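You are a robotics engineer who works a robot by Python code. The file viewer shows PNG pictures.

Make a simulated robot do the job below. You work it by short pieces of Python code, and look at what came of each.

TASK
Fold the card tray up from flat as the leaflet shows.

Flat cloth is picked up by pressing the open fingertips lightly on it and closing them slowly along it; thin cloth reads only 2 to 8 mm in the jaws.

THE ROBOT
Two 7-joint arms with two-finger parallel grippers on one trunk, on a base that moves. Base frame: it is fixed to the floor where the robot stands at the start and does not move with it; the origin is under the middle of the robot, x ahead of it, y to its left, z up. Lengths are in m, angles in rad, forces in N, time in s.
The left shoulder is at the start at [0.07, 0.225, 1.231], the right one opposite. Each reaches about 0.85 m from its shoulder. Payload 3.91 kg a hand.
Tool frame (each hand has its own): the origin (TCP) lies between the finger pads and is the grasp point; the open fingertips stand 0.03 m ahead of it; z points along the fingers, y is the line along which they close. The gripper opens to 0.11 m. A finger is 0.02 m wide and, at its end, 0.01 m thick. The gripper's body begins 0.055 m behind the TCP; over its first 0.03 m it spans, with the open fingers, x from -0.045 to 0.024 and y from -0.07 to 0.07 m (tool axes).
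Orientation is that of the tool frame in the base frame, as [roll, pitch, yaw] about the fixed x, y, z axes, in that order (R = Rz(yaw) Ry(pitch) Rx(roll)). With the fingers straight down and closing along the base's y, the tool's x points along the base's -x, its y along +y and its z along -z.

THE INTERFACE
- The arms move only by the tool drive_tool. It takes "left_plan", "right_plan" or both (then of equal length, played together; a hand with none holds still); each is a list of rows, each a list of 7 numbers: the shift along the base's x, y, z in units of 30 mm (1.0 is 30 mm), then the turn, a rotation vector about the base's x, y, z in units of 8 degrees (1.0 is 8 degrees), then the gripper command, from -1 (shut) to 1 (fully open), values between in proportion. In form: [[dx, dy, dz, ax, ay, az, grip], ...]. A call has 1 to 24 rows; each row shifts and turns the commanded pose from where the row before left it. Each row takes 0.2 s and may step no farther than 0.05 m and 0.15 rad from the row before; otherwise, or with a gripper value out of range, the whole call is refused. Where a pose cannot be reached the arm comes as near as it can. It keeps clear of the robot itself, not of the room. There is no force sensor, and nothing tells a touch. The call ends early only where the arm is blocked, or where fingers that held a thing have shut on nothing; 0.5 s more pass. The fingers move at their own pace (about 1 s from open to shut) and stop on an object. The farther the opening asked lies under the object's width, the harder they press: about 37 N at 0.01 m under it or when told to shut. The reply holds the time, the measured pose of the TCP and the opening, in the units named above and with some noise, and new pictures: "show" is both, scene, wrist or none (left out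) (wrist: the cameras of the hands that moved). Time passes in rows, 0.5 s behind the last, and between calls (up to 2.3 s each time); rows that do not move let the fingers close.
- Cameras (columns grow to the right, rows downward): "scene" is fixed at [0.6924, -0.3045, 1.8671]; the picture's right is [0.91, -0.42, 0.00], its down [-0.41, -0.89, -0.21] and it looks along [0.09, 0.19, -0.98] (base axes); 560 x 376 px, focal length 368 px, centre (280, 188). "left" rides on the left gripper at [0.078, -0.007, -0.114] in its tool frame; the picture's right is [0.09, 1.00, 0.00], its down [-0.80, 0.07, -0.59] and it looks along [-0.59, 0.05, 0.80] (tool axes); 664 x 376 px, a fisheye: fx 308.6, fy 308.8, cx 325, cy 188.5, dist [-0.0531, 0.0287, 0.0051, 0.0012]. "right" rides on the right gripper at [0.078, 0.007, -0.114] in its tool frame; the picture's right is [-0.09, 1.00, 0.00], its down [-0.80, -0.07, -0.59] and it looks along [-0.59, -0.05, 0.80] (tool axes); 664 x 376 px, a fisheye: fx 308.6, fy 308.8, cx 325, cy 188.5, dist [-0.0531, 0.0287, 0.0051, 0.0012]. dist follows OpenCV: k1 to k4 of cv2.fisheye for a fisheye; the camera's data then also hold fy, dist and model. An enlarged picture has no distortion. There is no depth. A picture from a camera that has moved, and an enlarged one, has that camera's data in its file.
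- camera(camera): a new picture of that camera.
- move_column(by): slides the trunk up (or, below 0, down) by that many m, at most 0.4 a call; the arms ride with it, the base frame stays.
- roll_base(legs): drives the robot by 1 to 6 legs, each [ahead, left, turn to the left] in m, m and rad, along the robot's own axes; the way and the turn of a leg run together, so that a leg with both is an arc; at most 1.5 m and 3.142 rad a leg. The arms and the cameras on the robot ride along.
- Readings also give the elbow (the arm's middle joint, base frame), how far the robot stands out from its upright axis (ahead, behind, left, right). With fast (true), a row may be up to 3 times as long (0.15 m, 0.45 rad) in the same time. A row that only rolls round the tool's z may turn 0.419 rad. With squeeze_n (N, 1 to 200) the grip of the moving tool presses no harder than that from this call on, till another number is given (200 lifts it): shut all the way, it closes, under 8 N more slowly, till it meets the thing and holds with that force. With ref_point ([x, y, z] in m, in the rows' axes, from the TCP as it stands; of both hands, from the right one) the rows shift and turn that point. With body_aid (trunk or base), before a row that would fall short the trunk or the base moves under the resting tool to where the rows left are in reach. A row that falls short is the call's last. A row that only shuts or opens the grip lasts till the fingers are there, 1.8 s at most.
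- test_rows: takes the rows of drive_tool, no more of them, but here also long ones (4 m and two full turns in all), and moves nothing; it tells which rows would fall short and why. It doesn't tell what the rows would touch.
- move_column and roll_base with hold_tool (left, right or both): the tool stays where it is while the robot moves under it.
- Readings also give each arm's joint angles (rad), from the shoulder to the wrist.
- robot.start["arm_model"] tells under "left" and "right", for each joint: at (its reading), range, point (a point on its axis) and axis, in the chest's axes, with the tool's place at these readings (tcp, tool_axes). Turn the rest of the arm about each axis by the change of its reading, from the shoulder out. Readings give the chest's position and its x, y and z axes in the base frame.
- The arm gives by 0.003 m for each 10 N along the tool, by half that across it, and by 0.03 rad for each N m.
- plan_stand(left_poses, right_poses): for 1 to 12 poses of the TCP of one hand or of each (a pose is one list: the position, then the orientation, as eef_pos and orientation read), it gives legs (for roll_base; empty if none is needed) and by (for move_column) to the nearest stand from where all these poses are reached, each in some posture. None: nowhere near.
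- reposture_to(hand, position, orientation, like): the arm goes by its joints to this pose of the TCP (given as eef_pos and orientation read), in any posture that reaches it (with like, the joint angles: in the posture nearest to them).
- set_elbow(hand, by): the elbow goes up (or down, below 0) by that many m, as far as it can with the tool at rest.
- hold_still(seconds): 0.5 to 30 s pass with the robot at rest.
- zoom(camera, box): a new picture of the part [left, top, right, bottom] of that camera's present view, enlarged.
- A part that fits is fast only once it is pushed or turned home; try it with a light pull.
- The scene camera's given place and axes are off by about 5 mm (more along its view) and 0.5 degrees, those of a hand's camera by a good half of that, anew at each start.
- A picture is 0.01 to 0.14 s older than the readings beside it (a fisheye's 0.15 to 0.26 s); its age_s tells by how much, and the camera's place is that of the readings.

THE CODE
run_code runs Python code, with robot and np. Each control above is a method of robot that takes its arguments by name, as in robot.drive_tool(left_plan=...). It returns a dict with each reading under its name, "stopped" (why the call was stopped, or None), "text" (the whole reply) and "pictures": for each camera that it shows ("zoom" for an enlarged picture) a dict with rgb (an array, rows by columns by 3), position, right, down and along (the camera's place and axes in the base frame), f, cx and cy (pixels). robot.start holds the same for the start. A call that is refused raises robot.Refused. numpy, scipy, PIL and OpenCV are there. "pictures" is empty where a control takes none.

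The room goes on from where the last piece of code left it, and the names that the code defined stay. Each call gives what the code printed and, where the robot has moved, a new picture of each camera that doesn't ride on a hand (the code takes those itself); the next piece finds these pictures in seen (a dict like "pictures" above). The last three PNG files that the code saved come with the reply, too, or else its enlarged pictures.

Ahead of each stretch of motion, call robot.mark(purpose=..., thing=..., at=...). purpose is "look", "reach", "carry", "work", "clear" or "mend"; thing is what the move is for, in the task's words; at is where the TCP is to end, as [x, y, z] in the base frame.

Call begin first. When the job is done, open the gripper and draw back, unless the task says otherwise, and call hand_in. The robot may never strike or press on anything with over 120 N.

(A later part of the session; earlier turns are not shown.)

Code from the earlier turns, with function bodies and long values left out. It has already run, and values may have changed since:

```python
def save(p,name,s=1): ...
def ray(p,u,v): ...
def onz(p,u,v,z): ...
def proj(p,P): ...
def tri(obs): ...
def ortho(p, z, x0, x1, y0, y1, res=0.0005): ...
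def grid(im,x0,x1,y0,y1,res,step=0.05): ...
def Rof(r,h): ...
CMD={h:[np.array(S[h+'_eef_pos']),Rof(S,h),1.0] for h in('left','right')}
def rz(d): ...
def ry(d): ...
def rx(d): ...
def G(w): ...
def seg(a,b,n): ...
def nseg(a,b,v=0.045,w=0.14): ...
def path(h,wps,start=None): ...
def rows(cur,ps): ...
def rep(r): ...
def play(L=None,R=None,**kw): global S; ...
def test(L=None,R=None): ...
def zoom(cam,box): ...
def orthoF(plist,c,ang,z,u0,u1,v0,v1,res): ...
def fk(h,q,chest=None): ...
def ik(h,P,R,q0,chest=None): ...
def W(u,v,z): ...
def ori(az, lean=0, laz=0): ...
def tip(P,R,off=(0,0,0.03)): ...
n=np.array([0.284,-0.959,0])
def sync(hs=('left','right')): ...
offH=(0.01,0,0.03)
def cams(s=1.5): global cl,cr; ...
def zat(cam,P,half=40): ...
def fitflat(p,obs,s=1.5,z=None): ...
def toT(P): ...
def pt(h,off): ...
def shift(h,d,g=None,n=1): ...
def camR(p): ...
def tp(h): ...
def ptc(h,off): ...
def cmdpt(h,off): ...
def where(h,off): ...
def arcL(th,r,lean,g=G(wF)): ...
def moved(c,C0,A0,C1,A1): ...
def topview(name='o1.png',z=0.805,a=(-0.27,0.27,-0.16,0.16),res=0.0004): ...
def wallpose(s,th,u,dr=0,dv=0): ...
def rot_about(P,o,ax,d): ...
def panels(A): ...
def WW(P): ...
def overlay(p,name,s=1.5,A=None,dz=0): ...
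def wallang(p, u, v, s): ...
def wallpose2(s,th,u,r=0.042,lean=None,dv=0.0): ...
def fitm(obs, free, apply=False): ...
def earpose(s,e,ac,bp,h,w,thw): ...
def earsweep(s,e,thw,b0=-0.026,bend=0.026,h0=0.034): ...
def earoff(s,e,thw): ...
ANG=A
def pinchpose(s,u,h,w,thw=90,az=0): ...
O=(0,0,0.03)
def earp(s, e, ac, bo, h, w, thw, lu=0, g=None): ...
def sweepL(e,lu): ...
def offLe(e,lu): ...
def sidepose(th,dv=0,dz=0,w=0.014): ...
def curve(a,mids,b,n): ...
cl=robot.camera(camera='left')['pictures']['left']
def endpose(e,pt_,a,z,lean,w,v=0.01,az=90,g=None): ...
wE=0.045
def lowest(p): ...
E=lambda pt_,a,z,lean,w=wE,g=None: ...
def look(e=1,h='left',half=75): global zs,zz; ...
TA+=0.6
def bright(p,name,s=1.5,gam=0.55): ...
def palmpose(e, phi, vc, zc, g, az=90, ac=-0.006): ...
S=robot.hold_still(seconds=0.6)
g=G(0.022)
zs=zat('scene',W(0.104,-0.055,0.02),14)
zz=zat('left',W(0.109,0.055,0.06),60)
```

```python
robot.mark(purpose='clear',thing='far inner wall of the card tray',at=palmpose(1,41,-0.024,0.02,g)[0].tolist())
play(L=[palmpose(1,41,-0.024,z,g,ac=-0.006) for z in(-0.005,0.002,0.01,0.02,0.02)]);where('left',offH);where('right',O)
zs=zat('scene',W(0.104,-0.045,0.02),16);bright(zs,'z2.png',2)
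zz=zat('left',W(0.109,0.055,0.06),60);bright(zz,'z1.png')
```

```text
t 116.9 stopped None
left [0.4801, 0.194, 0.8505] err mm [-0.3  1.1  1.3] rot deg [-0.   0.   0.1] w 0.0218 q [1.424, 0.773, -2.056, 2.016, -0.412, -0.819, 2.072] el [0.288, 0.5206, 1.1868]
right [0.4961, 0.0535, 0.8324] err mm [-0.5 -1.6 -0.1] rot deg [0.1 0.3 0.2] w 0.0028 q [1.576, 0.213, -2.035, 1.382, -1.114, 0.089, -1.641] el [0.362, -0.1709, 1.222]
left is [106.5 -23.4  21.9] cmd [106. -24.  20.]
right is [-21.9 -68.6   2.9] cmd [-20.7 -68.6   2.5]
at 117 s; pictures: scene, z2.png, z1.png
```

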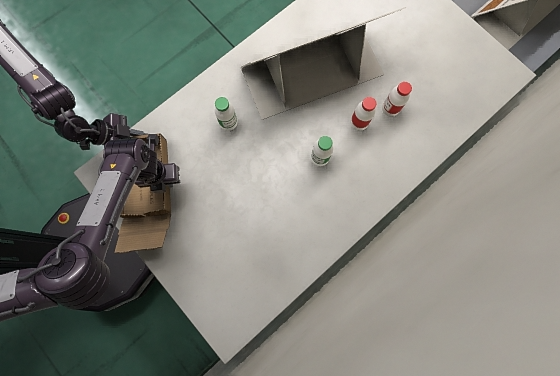

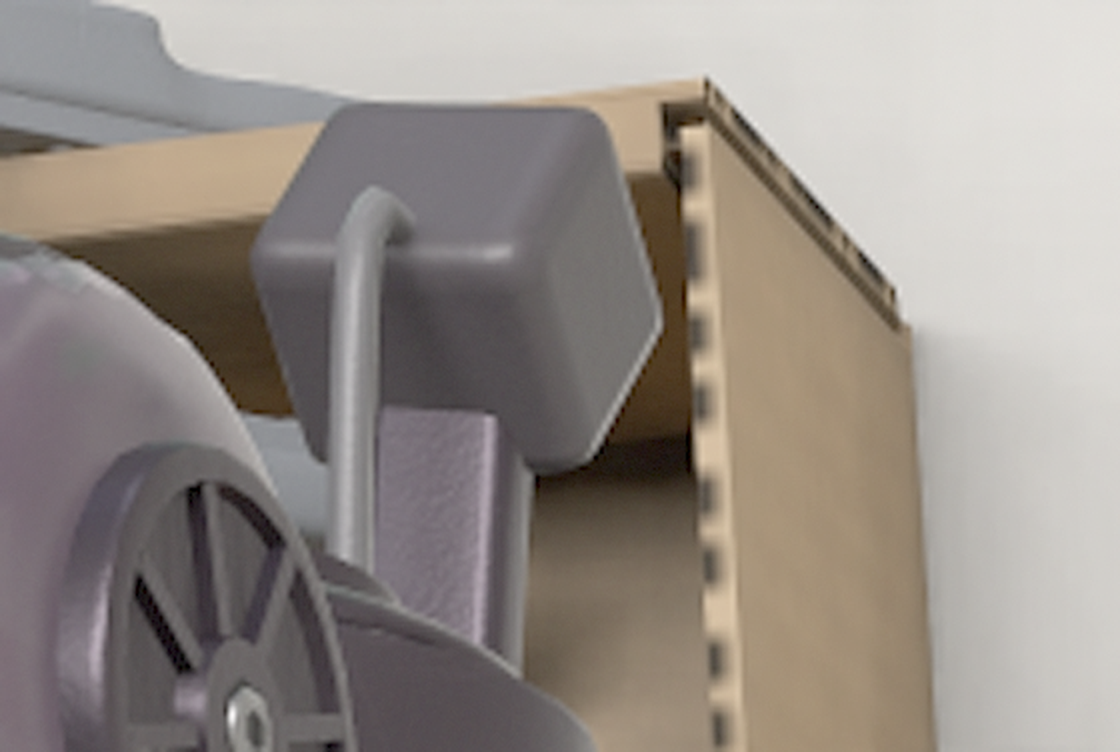

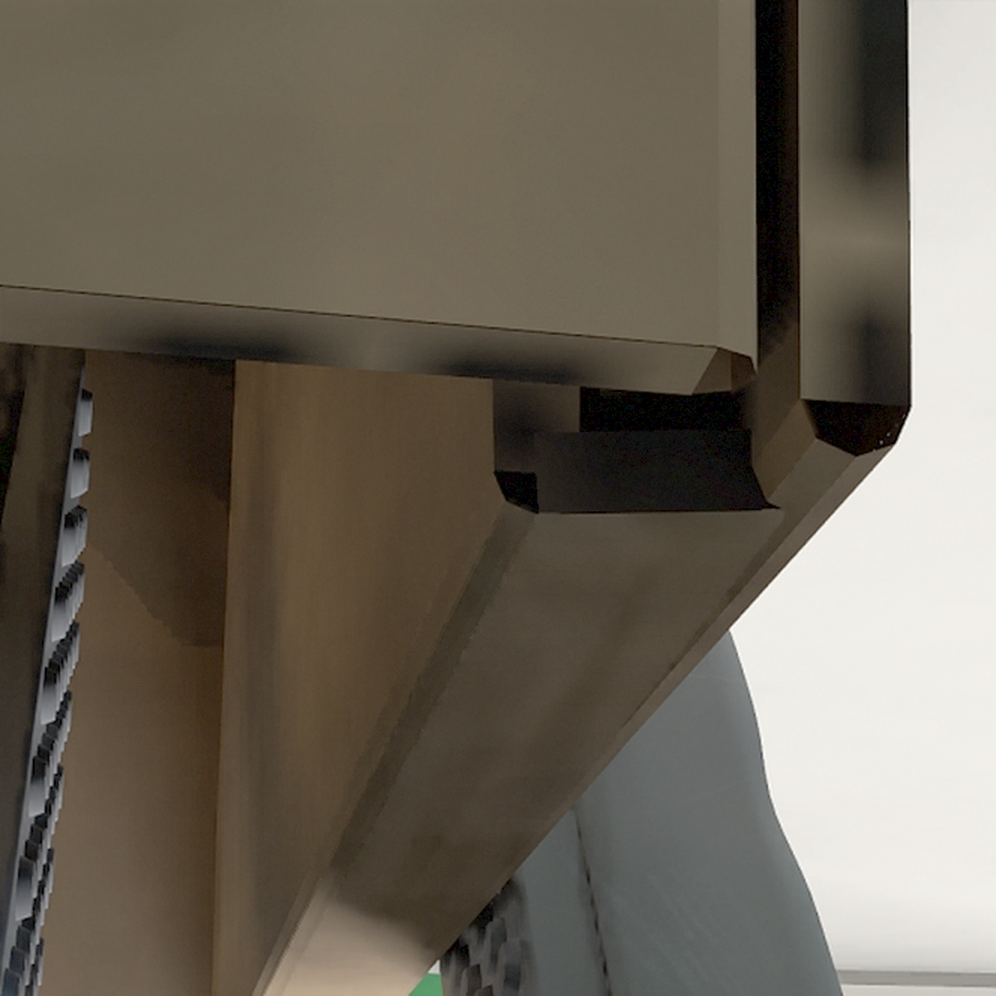

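```python
ANG['end'][1]=[89,88,92];ANG['wl']=86
zs=zat('scene',W(-0.12,0.0,0.04),50);overlay(zs,'z2.png',2,dz=0.0035)
def rollpose(e,pt_,a,z,lean,phi,w,vc,az,g=None):
    # lean: about the tray's cross axis, toward the end; phi: tilt toward the camera side; the point is the camera-side fingertip corner
    R=rz(TA)*ry(e*lean)*rz(-TA)*ori(az,phi,az);sy=np.sign((rz(-TA)*R).apply([0,1,0])[0]*e)
    off={'back':(0.01,-sy*(w/2+0.0085),0.029),'F2':(0.01,sy*w/2,0.03),'mid':(0.01,0,0.03)}[pt_]
    return [tip(W(e*(0.112+a),vc,z),R,off),R,G(w if g is None else g)]
N_=lambda pt_,a,z,lean,phi=0,w=wE,g=None: rollpose(-1,pt_,a,z,lean,phi,w,0.024,-90,g)
futR=[N_('back',0.13,0.10,50),N_('back',0.087,0.06,50),N_('back',0.012,0.088,50),N_('back',-0.033,0.089,50),N_('F2',0,0.048,30,10),N_('F2',0,0.047,17,20),N_('F2',0,0.03,5,35,0.035),N_('F2',0,0.02,0,41,0.012),N_('F2',0,0.0,0,41,0.012)]
qq=np.array(S['right_joint angles']);qq[6]=0
for p in futR:
    qq,e=ik('right',p[0],p[1],qq);pts=fk('right',qq)[2];print(qq.round(2),round(e,1),pts[3],(pts[3:]@n).round(2))
c=CMD['right']
r1=[c[0]+[0,0,0.003],c[1],G(0.03)];r2=[c[0]+[0,0,0.085],c[1],G(wE)]
r3=N_('back',0.135,0.125,50)
pR=[r1,r1,r1]+seg(r1,r2,3)+curve(r2,[W(-0.14,-0.04,0.16)],r3,13)+[futR[0]]
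t=test(R=pR[::3]+futR)
for p in pR: print(toT(lowest(p)).round(3),end=' ')
print(max(np.linalg.norm(r[3:6]) for r in rows(CMD['right'],pR))*8)
```

```text
[ 1.26  1.76 -1.9   2.14 -0.49  0.46 -0.93] 0.0 [ 0.026  -0.4208  1.2378] [0.41 0.39 0.37 0.34]
[ 1.03  1.57 -1.8   2.09 -0.32  0.34 -0.89] 0.0 [ 0.0788 -0.4228  1.2182] [0.43 0.36 0.33 0.3 ]
[ 1.    1.44 -1.66  2.18 -0.37  0.15 -0.73] 0.0 [ 0.1142 -0.4175  1.1981] [0.43 0.31 0.27 0.24]
[ 0.96  1.3  -1.59  2.17 -0.39  0.04 -0.67] 0.0 [ 0.1461 -0.4066  1.1744] [0.43 0.28 0.24 0.2 ]
[ 1.22  1.03 -1.58  2.05 -0.93  0.03 -0.38] 0.0 [ 0.2263 -0.3695  1.172 ] [0.42 0.24 0.2  0.17]
[ 1.46  0.77 -1.78  1.84 -1.1   0.25 -0.25] 0.0 [ 0.2923 -0.3175  1.2027] [0.39 0.2  0.18 0.16]
[ 1.58  0.44 -2.06  1.48 -1.16  0.66 -0.28] 0.0 [ 0.3435 -0.2359  1.2241] [0.32 0.17 0.18 0.16]
[ 1.59  0.31 -2.21  1.32 -1.17  0.85 -0.32] 0.0 [ 0.3556 -0.1997  1.2238] [0.29 0.16 0.18 0.16]
[ 1.54  0.29 -2.21  1.27 -1.16  0.84 -0.35] 0.0 [ 0.3565 -0.1933  1.2096] [0.29 0.16 0.18 0.16]
every row is in reach
[-0.031 -0.043  0.004] [-0.031 -0.043  0.004] [-0.031 -0.043  0.004] [-0.031 -0.036  0.032] [-0.031 -0.036  0.059] [-0.031 -0.036  0.086] [-0.055 -0.094  0.095] [-0.078 -0.086  0.102] [-0.1   -0.078  0.109] [-0.122 -0.069  0.114] [-0.143 -0.059  0.117] [-0.163 -0.048  0.118] [-0.182 -0.036  0.116] [-0.201 -0.023  0.112] [-0.219 -0.01   0.107] [-0.236  0.004  0.1  ] [-0.253  0.018  0.092] [-0.27   0.031  0.084] [-0.286  0.045  0.075] [-0.281  0.045  0.05 ] 7.676007265401516
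at 117 s; pictures: scene, z2.png
```

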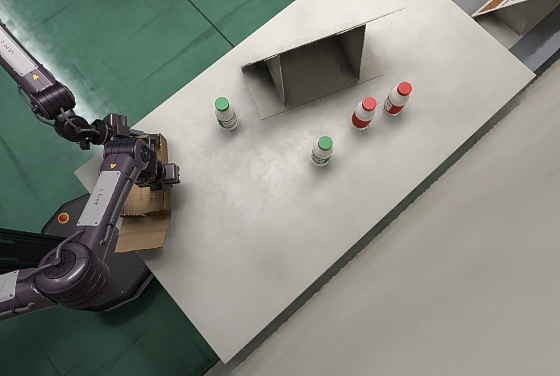

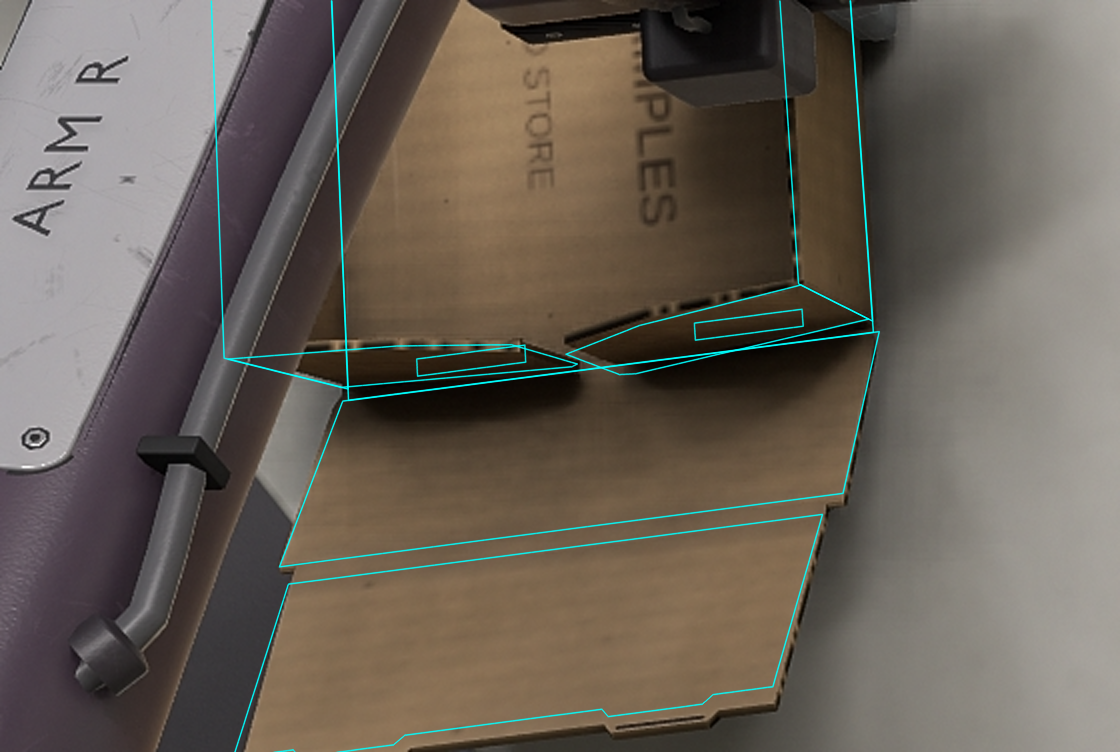

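```python
ANG['end'][-1]=[39,0,0]
RhL=ori(90,10,90);hl=lambda z,g_=0.03:[tip(W(0.063,0.03,z),RhL,offH),RhL,G(g_)]
l1=palmpose(1,24,0.005,0.08,G(0.03),ac=-0.006)
pL=[CMD['left']]*7+seg(CMD['left'],l1,4)+seg(l1,hl(0.078),3)+seg(hl(0.078),hl(0.04),2)
robot.mark(purpose='reach',thing='near end wall of the card tray',at=pR[-1][0].tolist())
play(L=pL,R=pR,squeeze_n=200)
ANG['wr']=86
cams();overlay(cl,'l.png');topview()
zz=zat('left',W(0.10,0.0,0.01),90);bright(zz,'z1.png')
```

```text
t 122.1 stopped None
left [0.4314, 0.165, 0.8734] err mm [-0.6  2.   2.1] rot deg [ 0.3 -0.   0.1] w 0.0296 q [1.559, 0.48, -1.885, 1.869, -1.183, -0.26, 2.627] el [0.3405, 0.4456, 1.2221]
right [0.3215, -0.1667, 0.8952] err mm [ 1.6 -1.1  0.3] rot deg [ 0.1 -0.4  0.4] w 0.0444 q [1.365, 1.778, -1.991, 2.154, -0.518, 0.445, -0.953] el [0.0185, -0.4234, 1.2345]
at 122 s; pictures: scene, l.png, o1.png, z1.png
```

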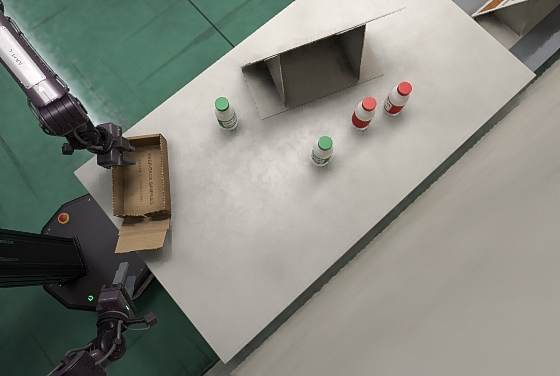

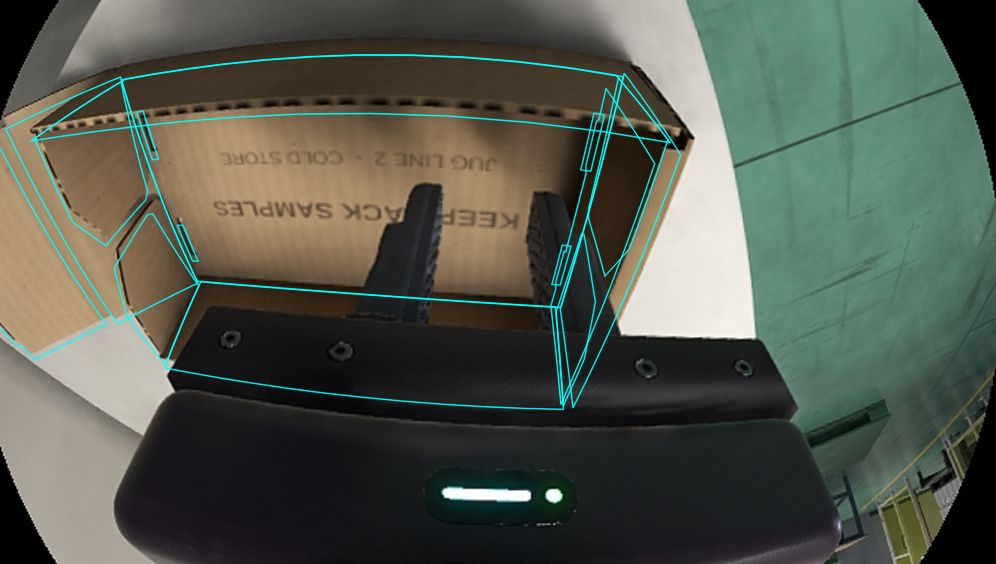

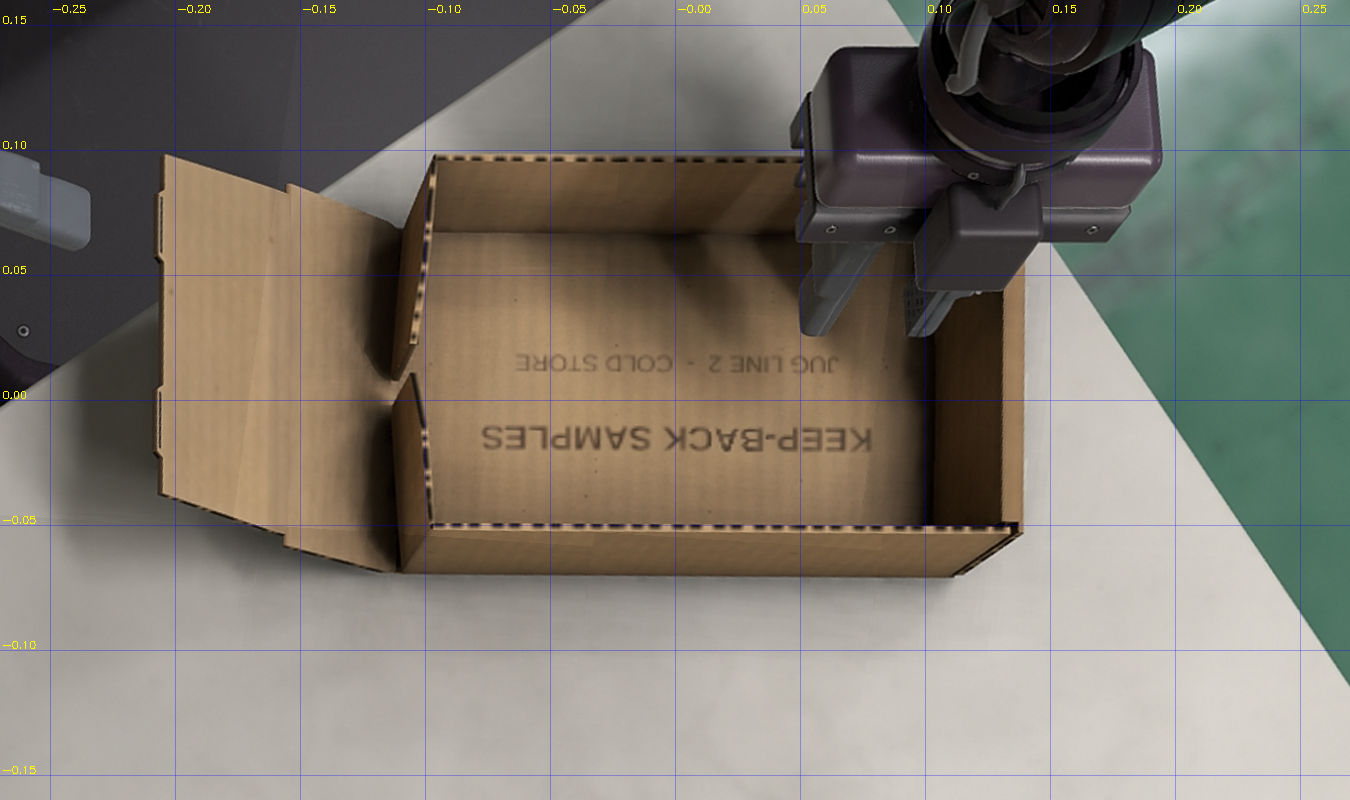

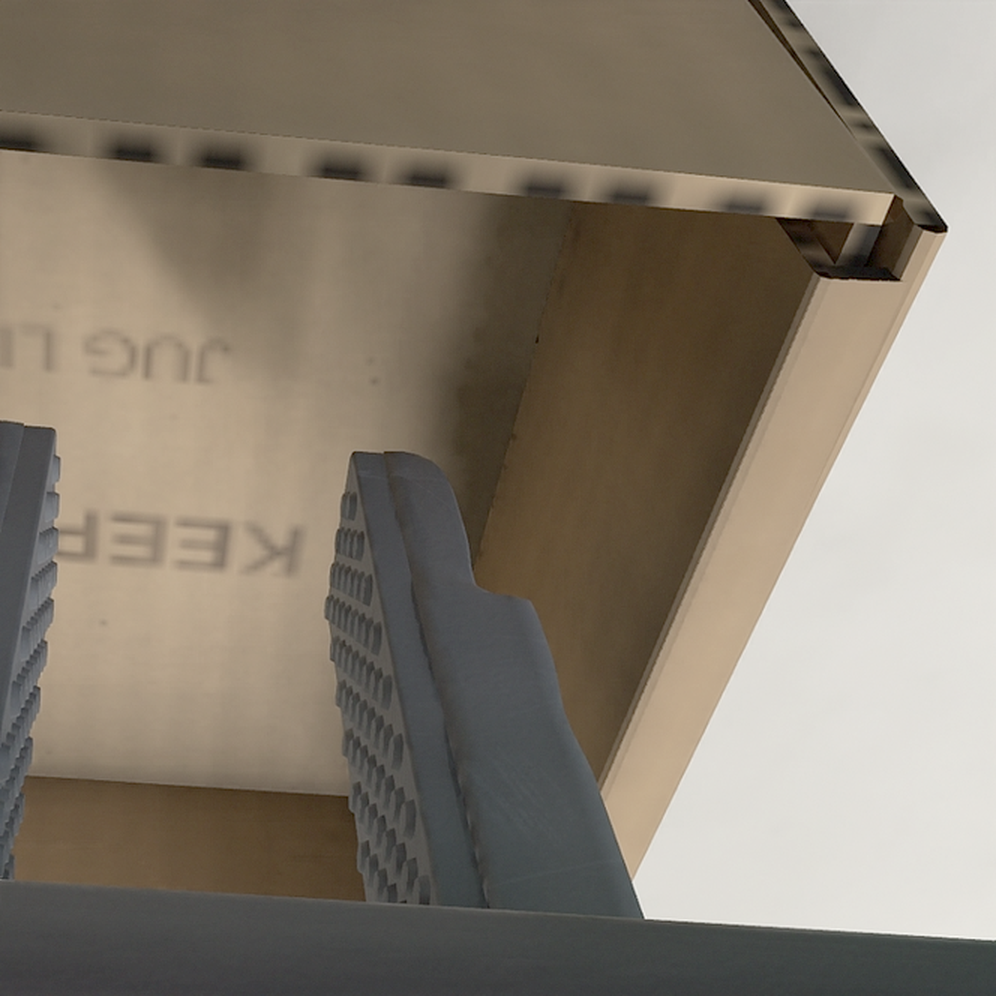

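```python
TC=W(0.0005,-0.0007,0)[:2];TA-=0.3;ANG['wr']=89;ANG['wl']=85
RhL=ori(90,10,90)
pL=seg(CMD['left'],hl(0.008),2)+seg(hl(0.008),hl(-0.006),3)
pR=[N_('back',a,z,50) for a,z in((0.125,0.088),(0.117,0.078),(0.103,0.067),(0.09,0.059),(0.078,0.060),(0.062,0.067),(0.04,0.081),(0.015,0.088),(-0.004,0.089),(-0.018,0.090),(-0.028,0.091),(-0.033,0.091))]
robot.mark(purpose='work',thing='near end wall of the card tray',at=pR[-1][0].tolist())
play(L=pL,R=pR)
def fing(h):
    w=S[h+'_grip_width'];where(h,(0.01,w/2,0.03));where(h,(0.01,-w/2,0.03))
fing('right');where('left',offH)
ANG['end'][-1]=[90,55,7];ANG['e'][-1,1]=ANG['e'][-1,-1]=90
look(-1,'right',100)
```

```text
t 124.9 stopped None
left [0.4345, 0.1648, 0.834] err mm [1.3 1.5 8.7] rot deg [ 0.3 -0.1  0.2] w 0.0295 q [1.48, 0.461, -1.92, 1.791, -1.114, -0.312, 2.559] el [0.3407, 0.4409, 1.1991]
right [0.3681, -0.0134, 0.8861] err mm [-0.9 -3.9  0.2] rot deg [ 0.1 -0.3  0.1] w 0.0448 q [1.377, 1.283, -2.059, 2.19, -0.26, 0.049, -0.616] el [0.1624, -0.4094, 1.204]
right is [-114.    24.5   49.5] cmd [-112.6   24.    49.5]
right is [-85.3  24.8  84. ] cmd [-83.8  24.   83.8]
left is [65.3 29.6  2. ] cmd [63. 30. -6.]
at 125 s; pictures: scene, l.png, z1.png, z2.png
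```

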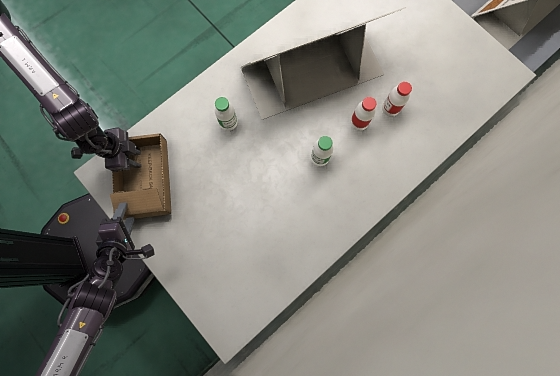

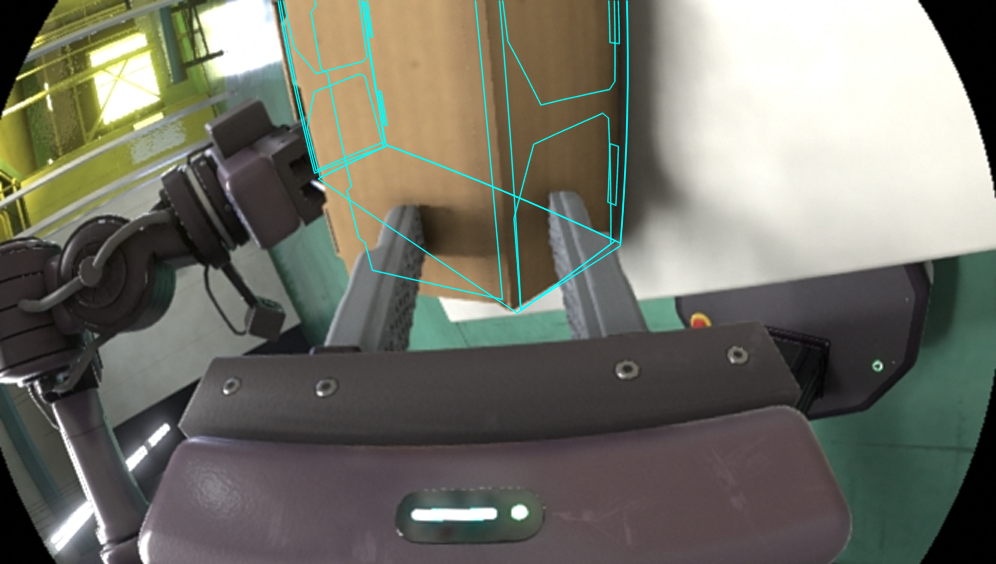

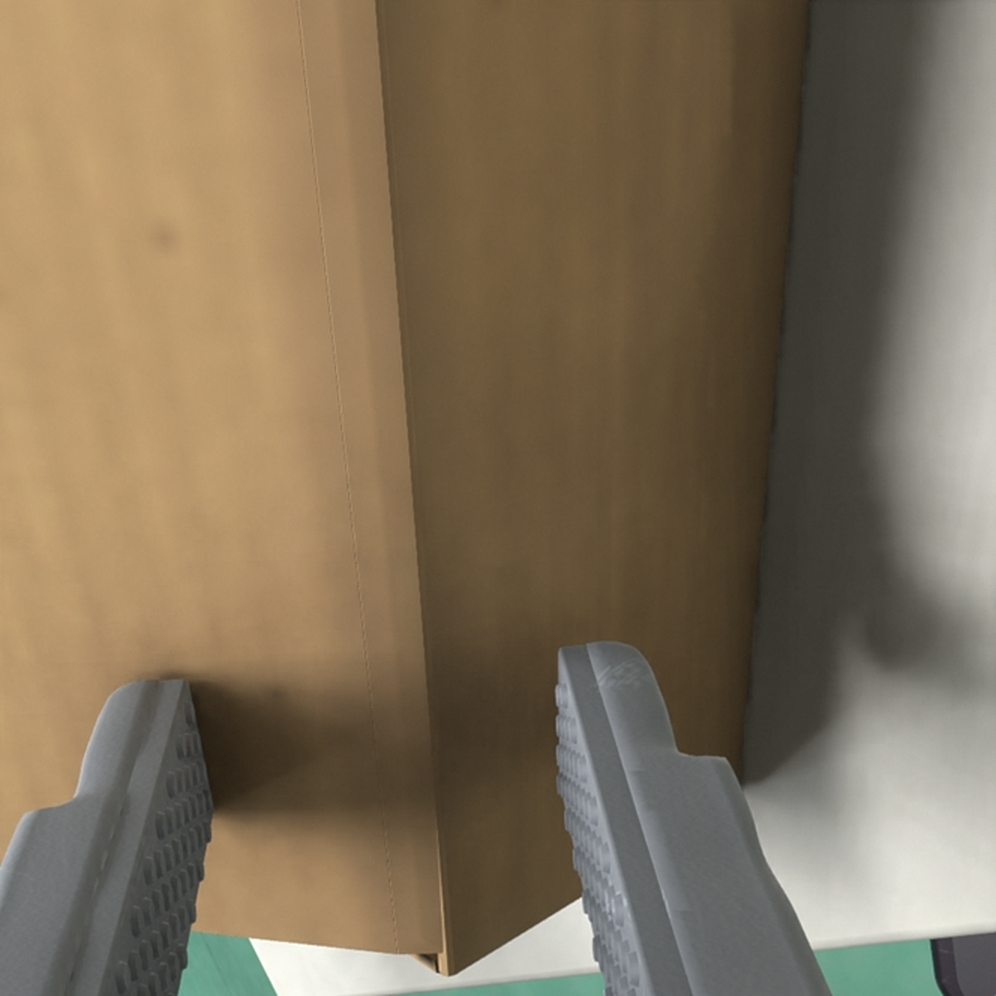

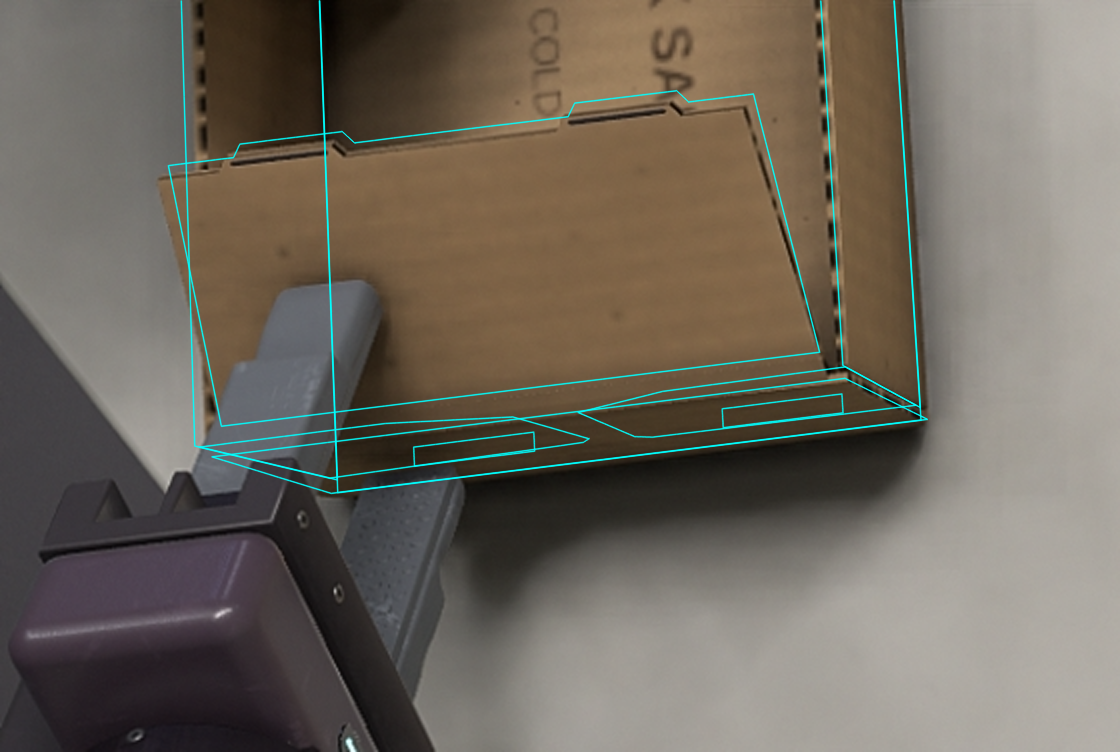

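```python
pR=[N_('F2',a,z,l,f) for a,z,l,f in((0.0005,0.049,43,2),(0.0005,0.049,36,5),(0,0.049,29,9),(0,0.048,23,14),(0,0.047,17,19),(0,0.044,12,25))]
pR+=[N_('F2',0,0.039,8,31,g=0.040),N_('F2',0,0.033,6,36,0.042,g=0.034),N_('F2',0,0.028,4,41,0.035,g=0.034)]
t=test(R=pR)
robot.mark(purpose='work',thing='near inner wall of the card tray',at=N_('F2',0.001,0.008,0,41,0.009)[0].tolist())
play(R=pR);fing('right')
ANG['end'][-1]=[90,95,45];ANG['wl']=87
look(-1,'right',100)
```

```text
every row is in reach
t 127.0 stopped None
left [0.4346, 0.1649, 0.834] err mm [1.4 1.6 8.7] rot deg [ 0.2 -0.1  0.2] w 0.0295 q [1.478, 0.459, -1.92, 1.792, -1.112, -0.316, 2.562] el [0.3407, 0.4409, 1.1991]
right [0.3968, 0.0067, 0.8602] err mm [-0.7 -0.5  1.8] rot deg [ 0.2  0.3 -0. ] w 0.0347 q [1.55, 0.37, -2.086, 1.34, -1.225, 0.801, -0.367] el [0.3519, -0.2164, 1.2143]
right is [-111.9   24.3   30.5] cmd [-111.9   24.    28. ]
right is [-77.2  24.2  33. ] cmd [-77.2  24.   30.4]
at 127 s; pictures: scene, l.png, z1.png, z2.png
```

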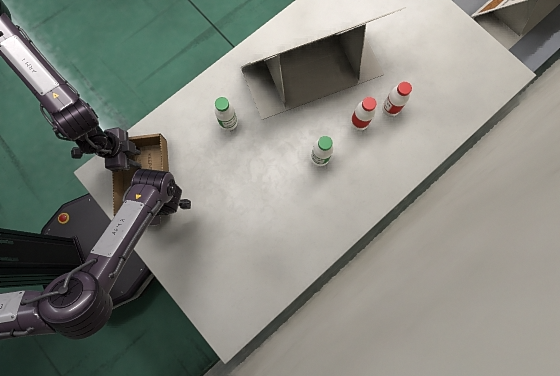

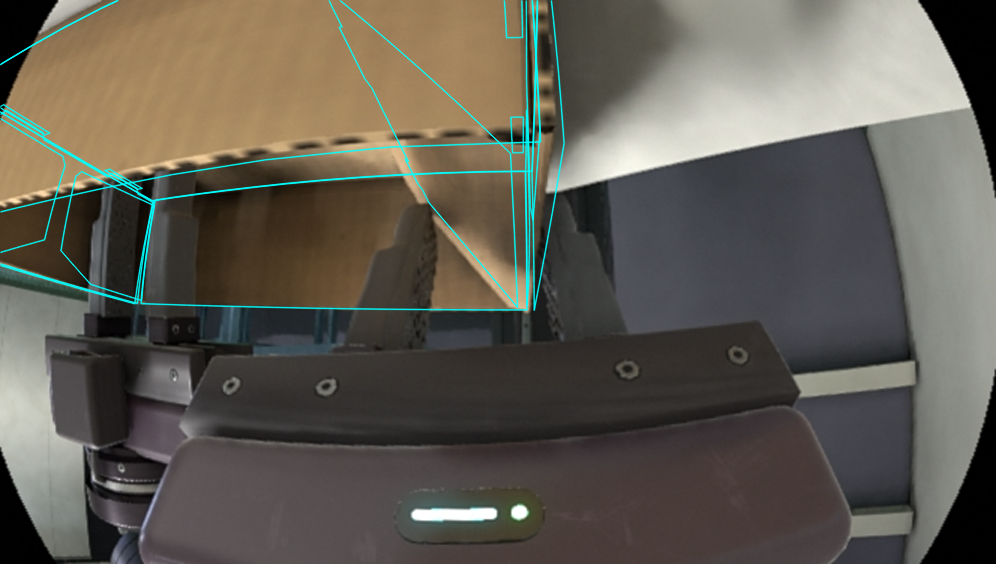

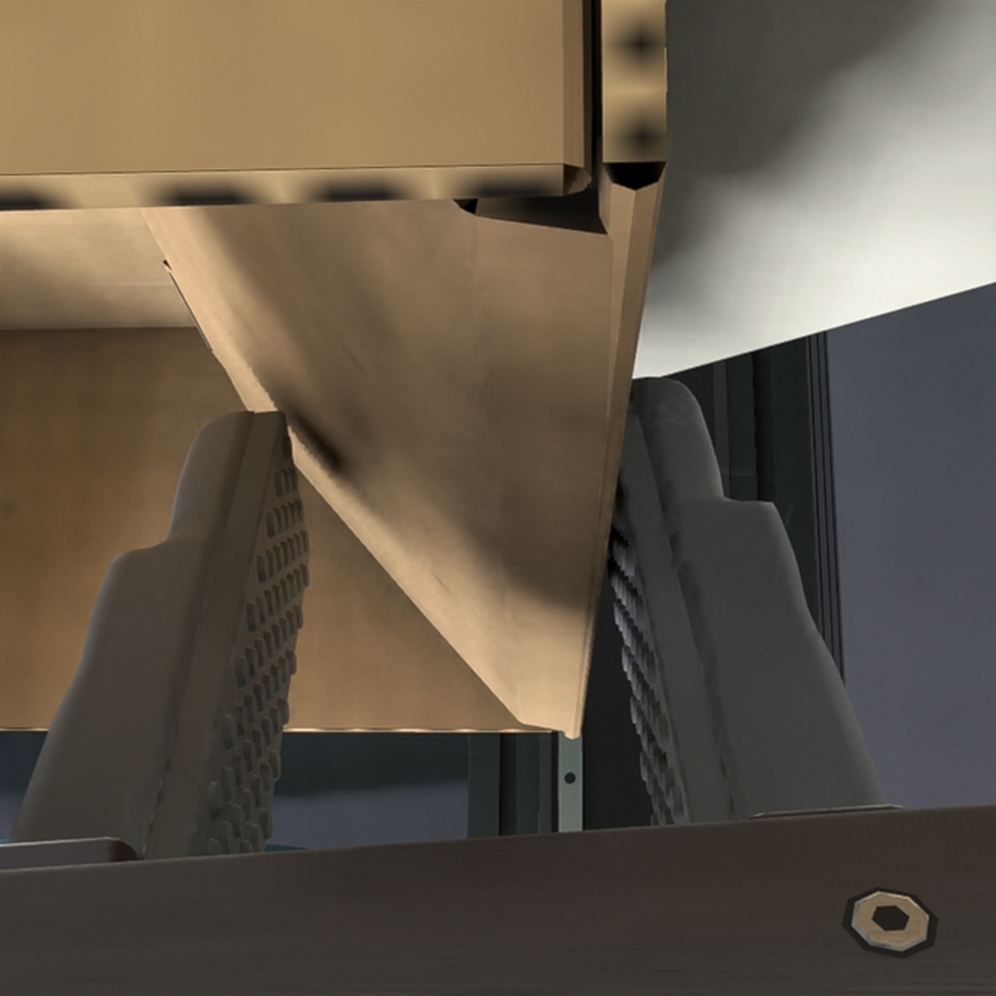

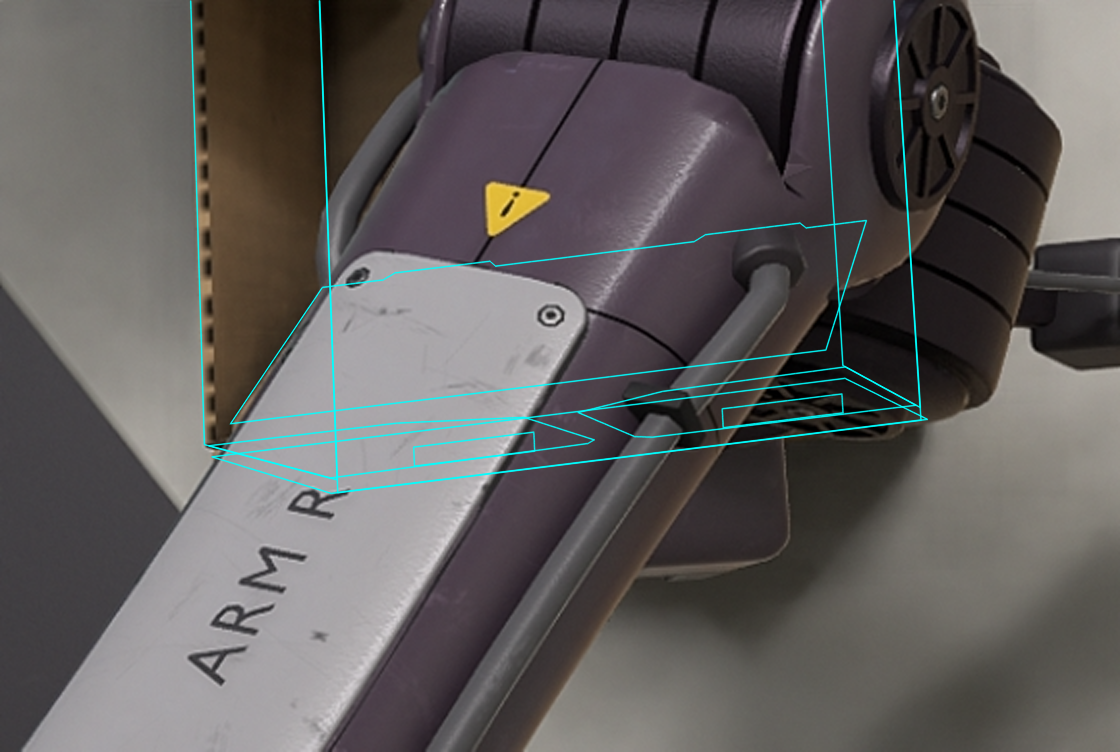

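```python
pR=[N_('F2',0,0.026,3,41,0.033,g=0.024),N_('F2',0,0.022,2,41,0.027,g=0.016),N_('F2',0,0.017,1,41,0.019,g=0.0),N_('F2',0,0.013,0,41,0.013,g=0.0),N_('F2',0,0.011,0,41,0.010,g=0.0)]+[N_('F2',0,0.0105,0,41,0.0095,g=0.0)]*3
play(R=pR,squeeze_n=22);fing('right')
ANG['end'][-1]=[90,75,105]
cams();overlay(cr,'l.png')
zz=zat('right',W(-0.109,-0.055,0.06),60);bright(zz,'z1.png',gam=0.7)
zq=zat('left',W(-0.10,0.03,0.01),50);bright(zq,'z2.png',gam=0.7)
```

```text
t 128.7 stopped None
left [0.4344, 0.165, 0.834] err mm [1.2 1.7 8.7] rot deg [-0.1 -0.4  0.3] w 0.0295 q [1.477, 0.457, -1.92, 1.787, -1.107, -0.318, 2.559] el [0.3397, 0.4391, 1.1965]
right [0.3971, 0.0026, 0.8521] err mm [ 2.8  5.6 12.4] rot deg [1.5 0.3 0.1] w 0.0231 q [1.539, 0.325, -2.124, 1.281, -1.25, 0.827, -0.387] el [0.354, -0.2057, 1.212]
right is [-111.1   23.4   22.2] cmd [-118.8   24.    10.5]
right is [-88.   23.5  22.8] cmd [-95.7  24.   10.5]
at 129 s; pictures: scene, l.png, z1.png, z2.png
```

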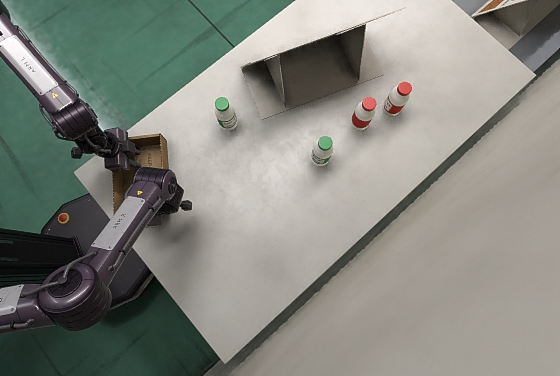

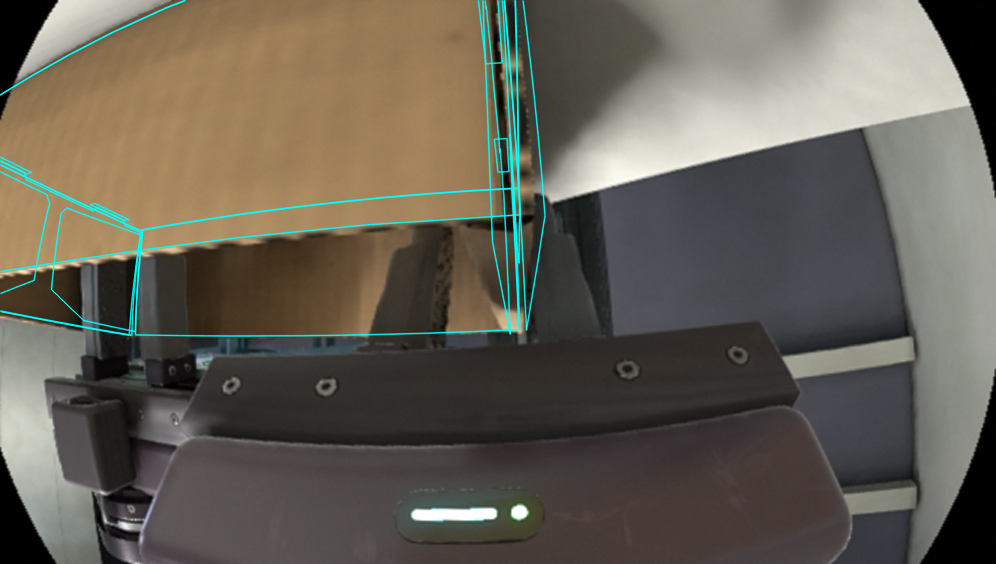

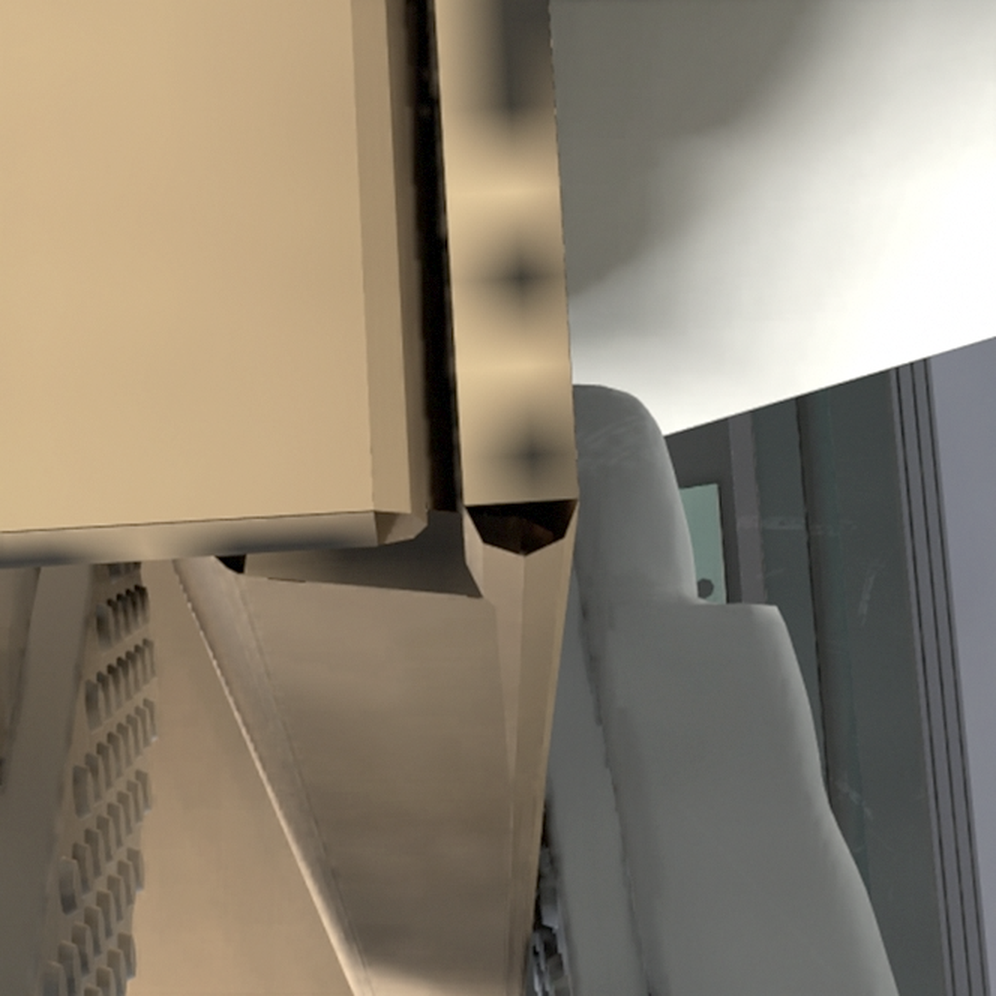

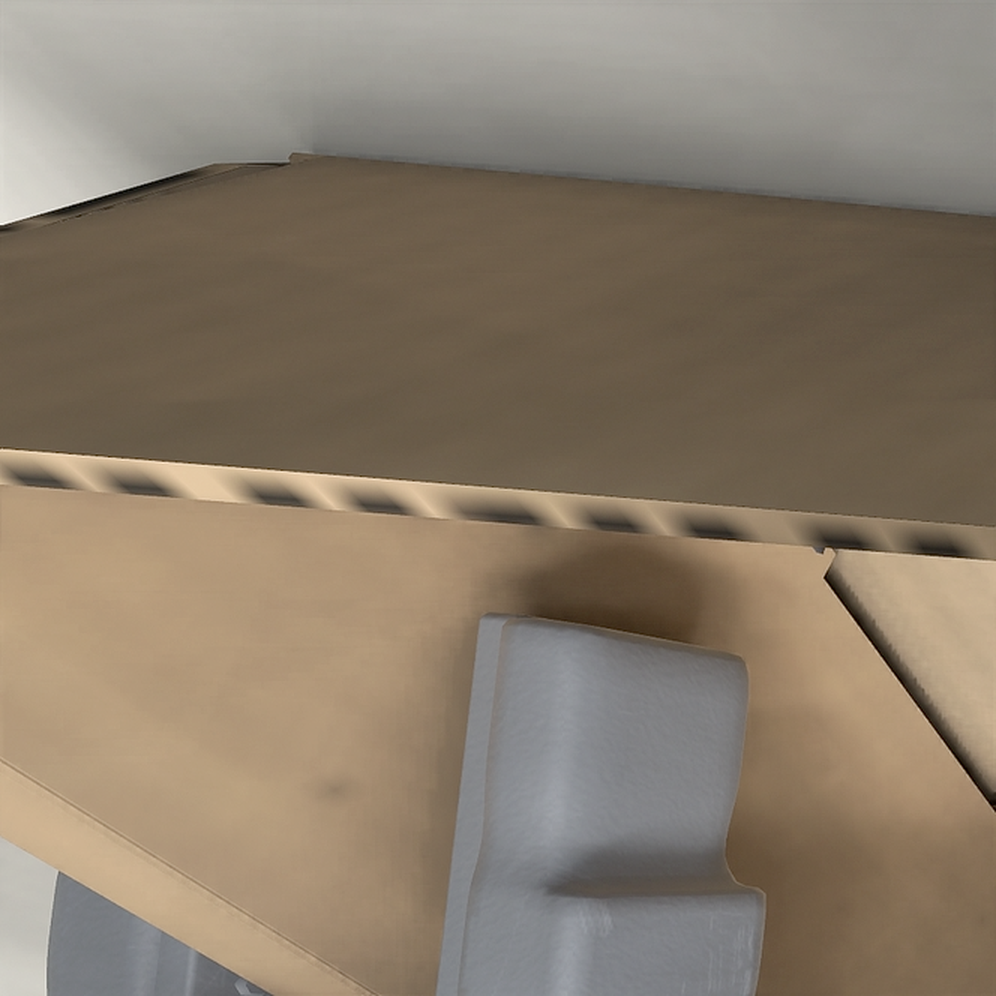

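```python
pR=[N_('F2',0,0.019,0,41,0.016,g=0.0),N_('F2',0,0.0245,0,41,0.018,g=0.0),N_('F2',0,0.0245,0,41,0.017,g=0.0),N_('F2',0,0.024,0,41,0.015,g=0.0),N_('F2',0,0.024,0,41,0.012,g=0.0)]+[N_('F2',0,0.0235,0,41,0.0095,g=0.0)]*2
robot.mark(purpose='mend',thing='near inner wall of the card tray',at=pR[-1][0].tolist())
play(R=pR,squeeze_n=24);fing('right')
zz=zat('right',W(-0.109,-0.055,0.06),60);bright(zz,'z1.png',gam=0.7)
zq=zat('left',W(-0.10,0.01,0.01),50);bright(zq,'z2.png',gam=0.7)
```

```text
t 130.8 stopped None
left [0.4345, 0.1645, 0.834] err mm [1.3 1.2 8.7] rot deg [ 0. -0.  0.] w 0.0295 q [1.478, 0.459, -1.92, 1.792, -1.108, -0.314, 2.559] el [0.34, 0.4414, 1.1979]
right [0.3947, -0.0009, 0.854] err mm [0.4 2.1 1.3] rot deg [ 1.5 -0.3  0. ] w 0.0158 q [1.546, 0.36, -2.105, 1.33, -1.248, 0.792, -0.365] el [0.3502, -0.2131, 1.215]
right is [-113.5   24.3   24.1] cmd [-115.2   24.    23.5]
right is [-97.8  24.3  24.5] cmd [-99.4  24.   23.5]
at 131 s; pictures: scene, z1.png, z2.png
```

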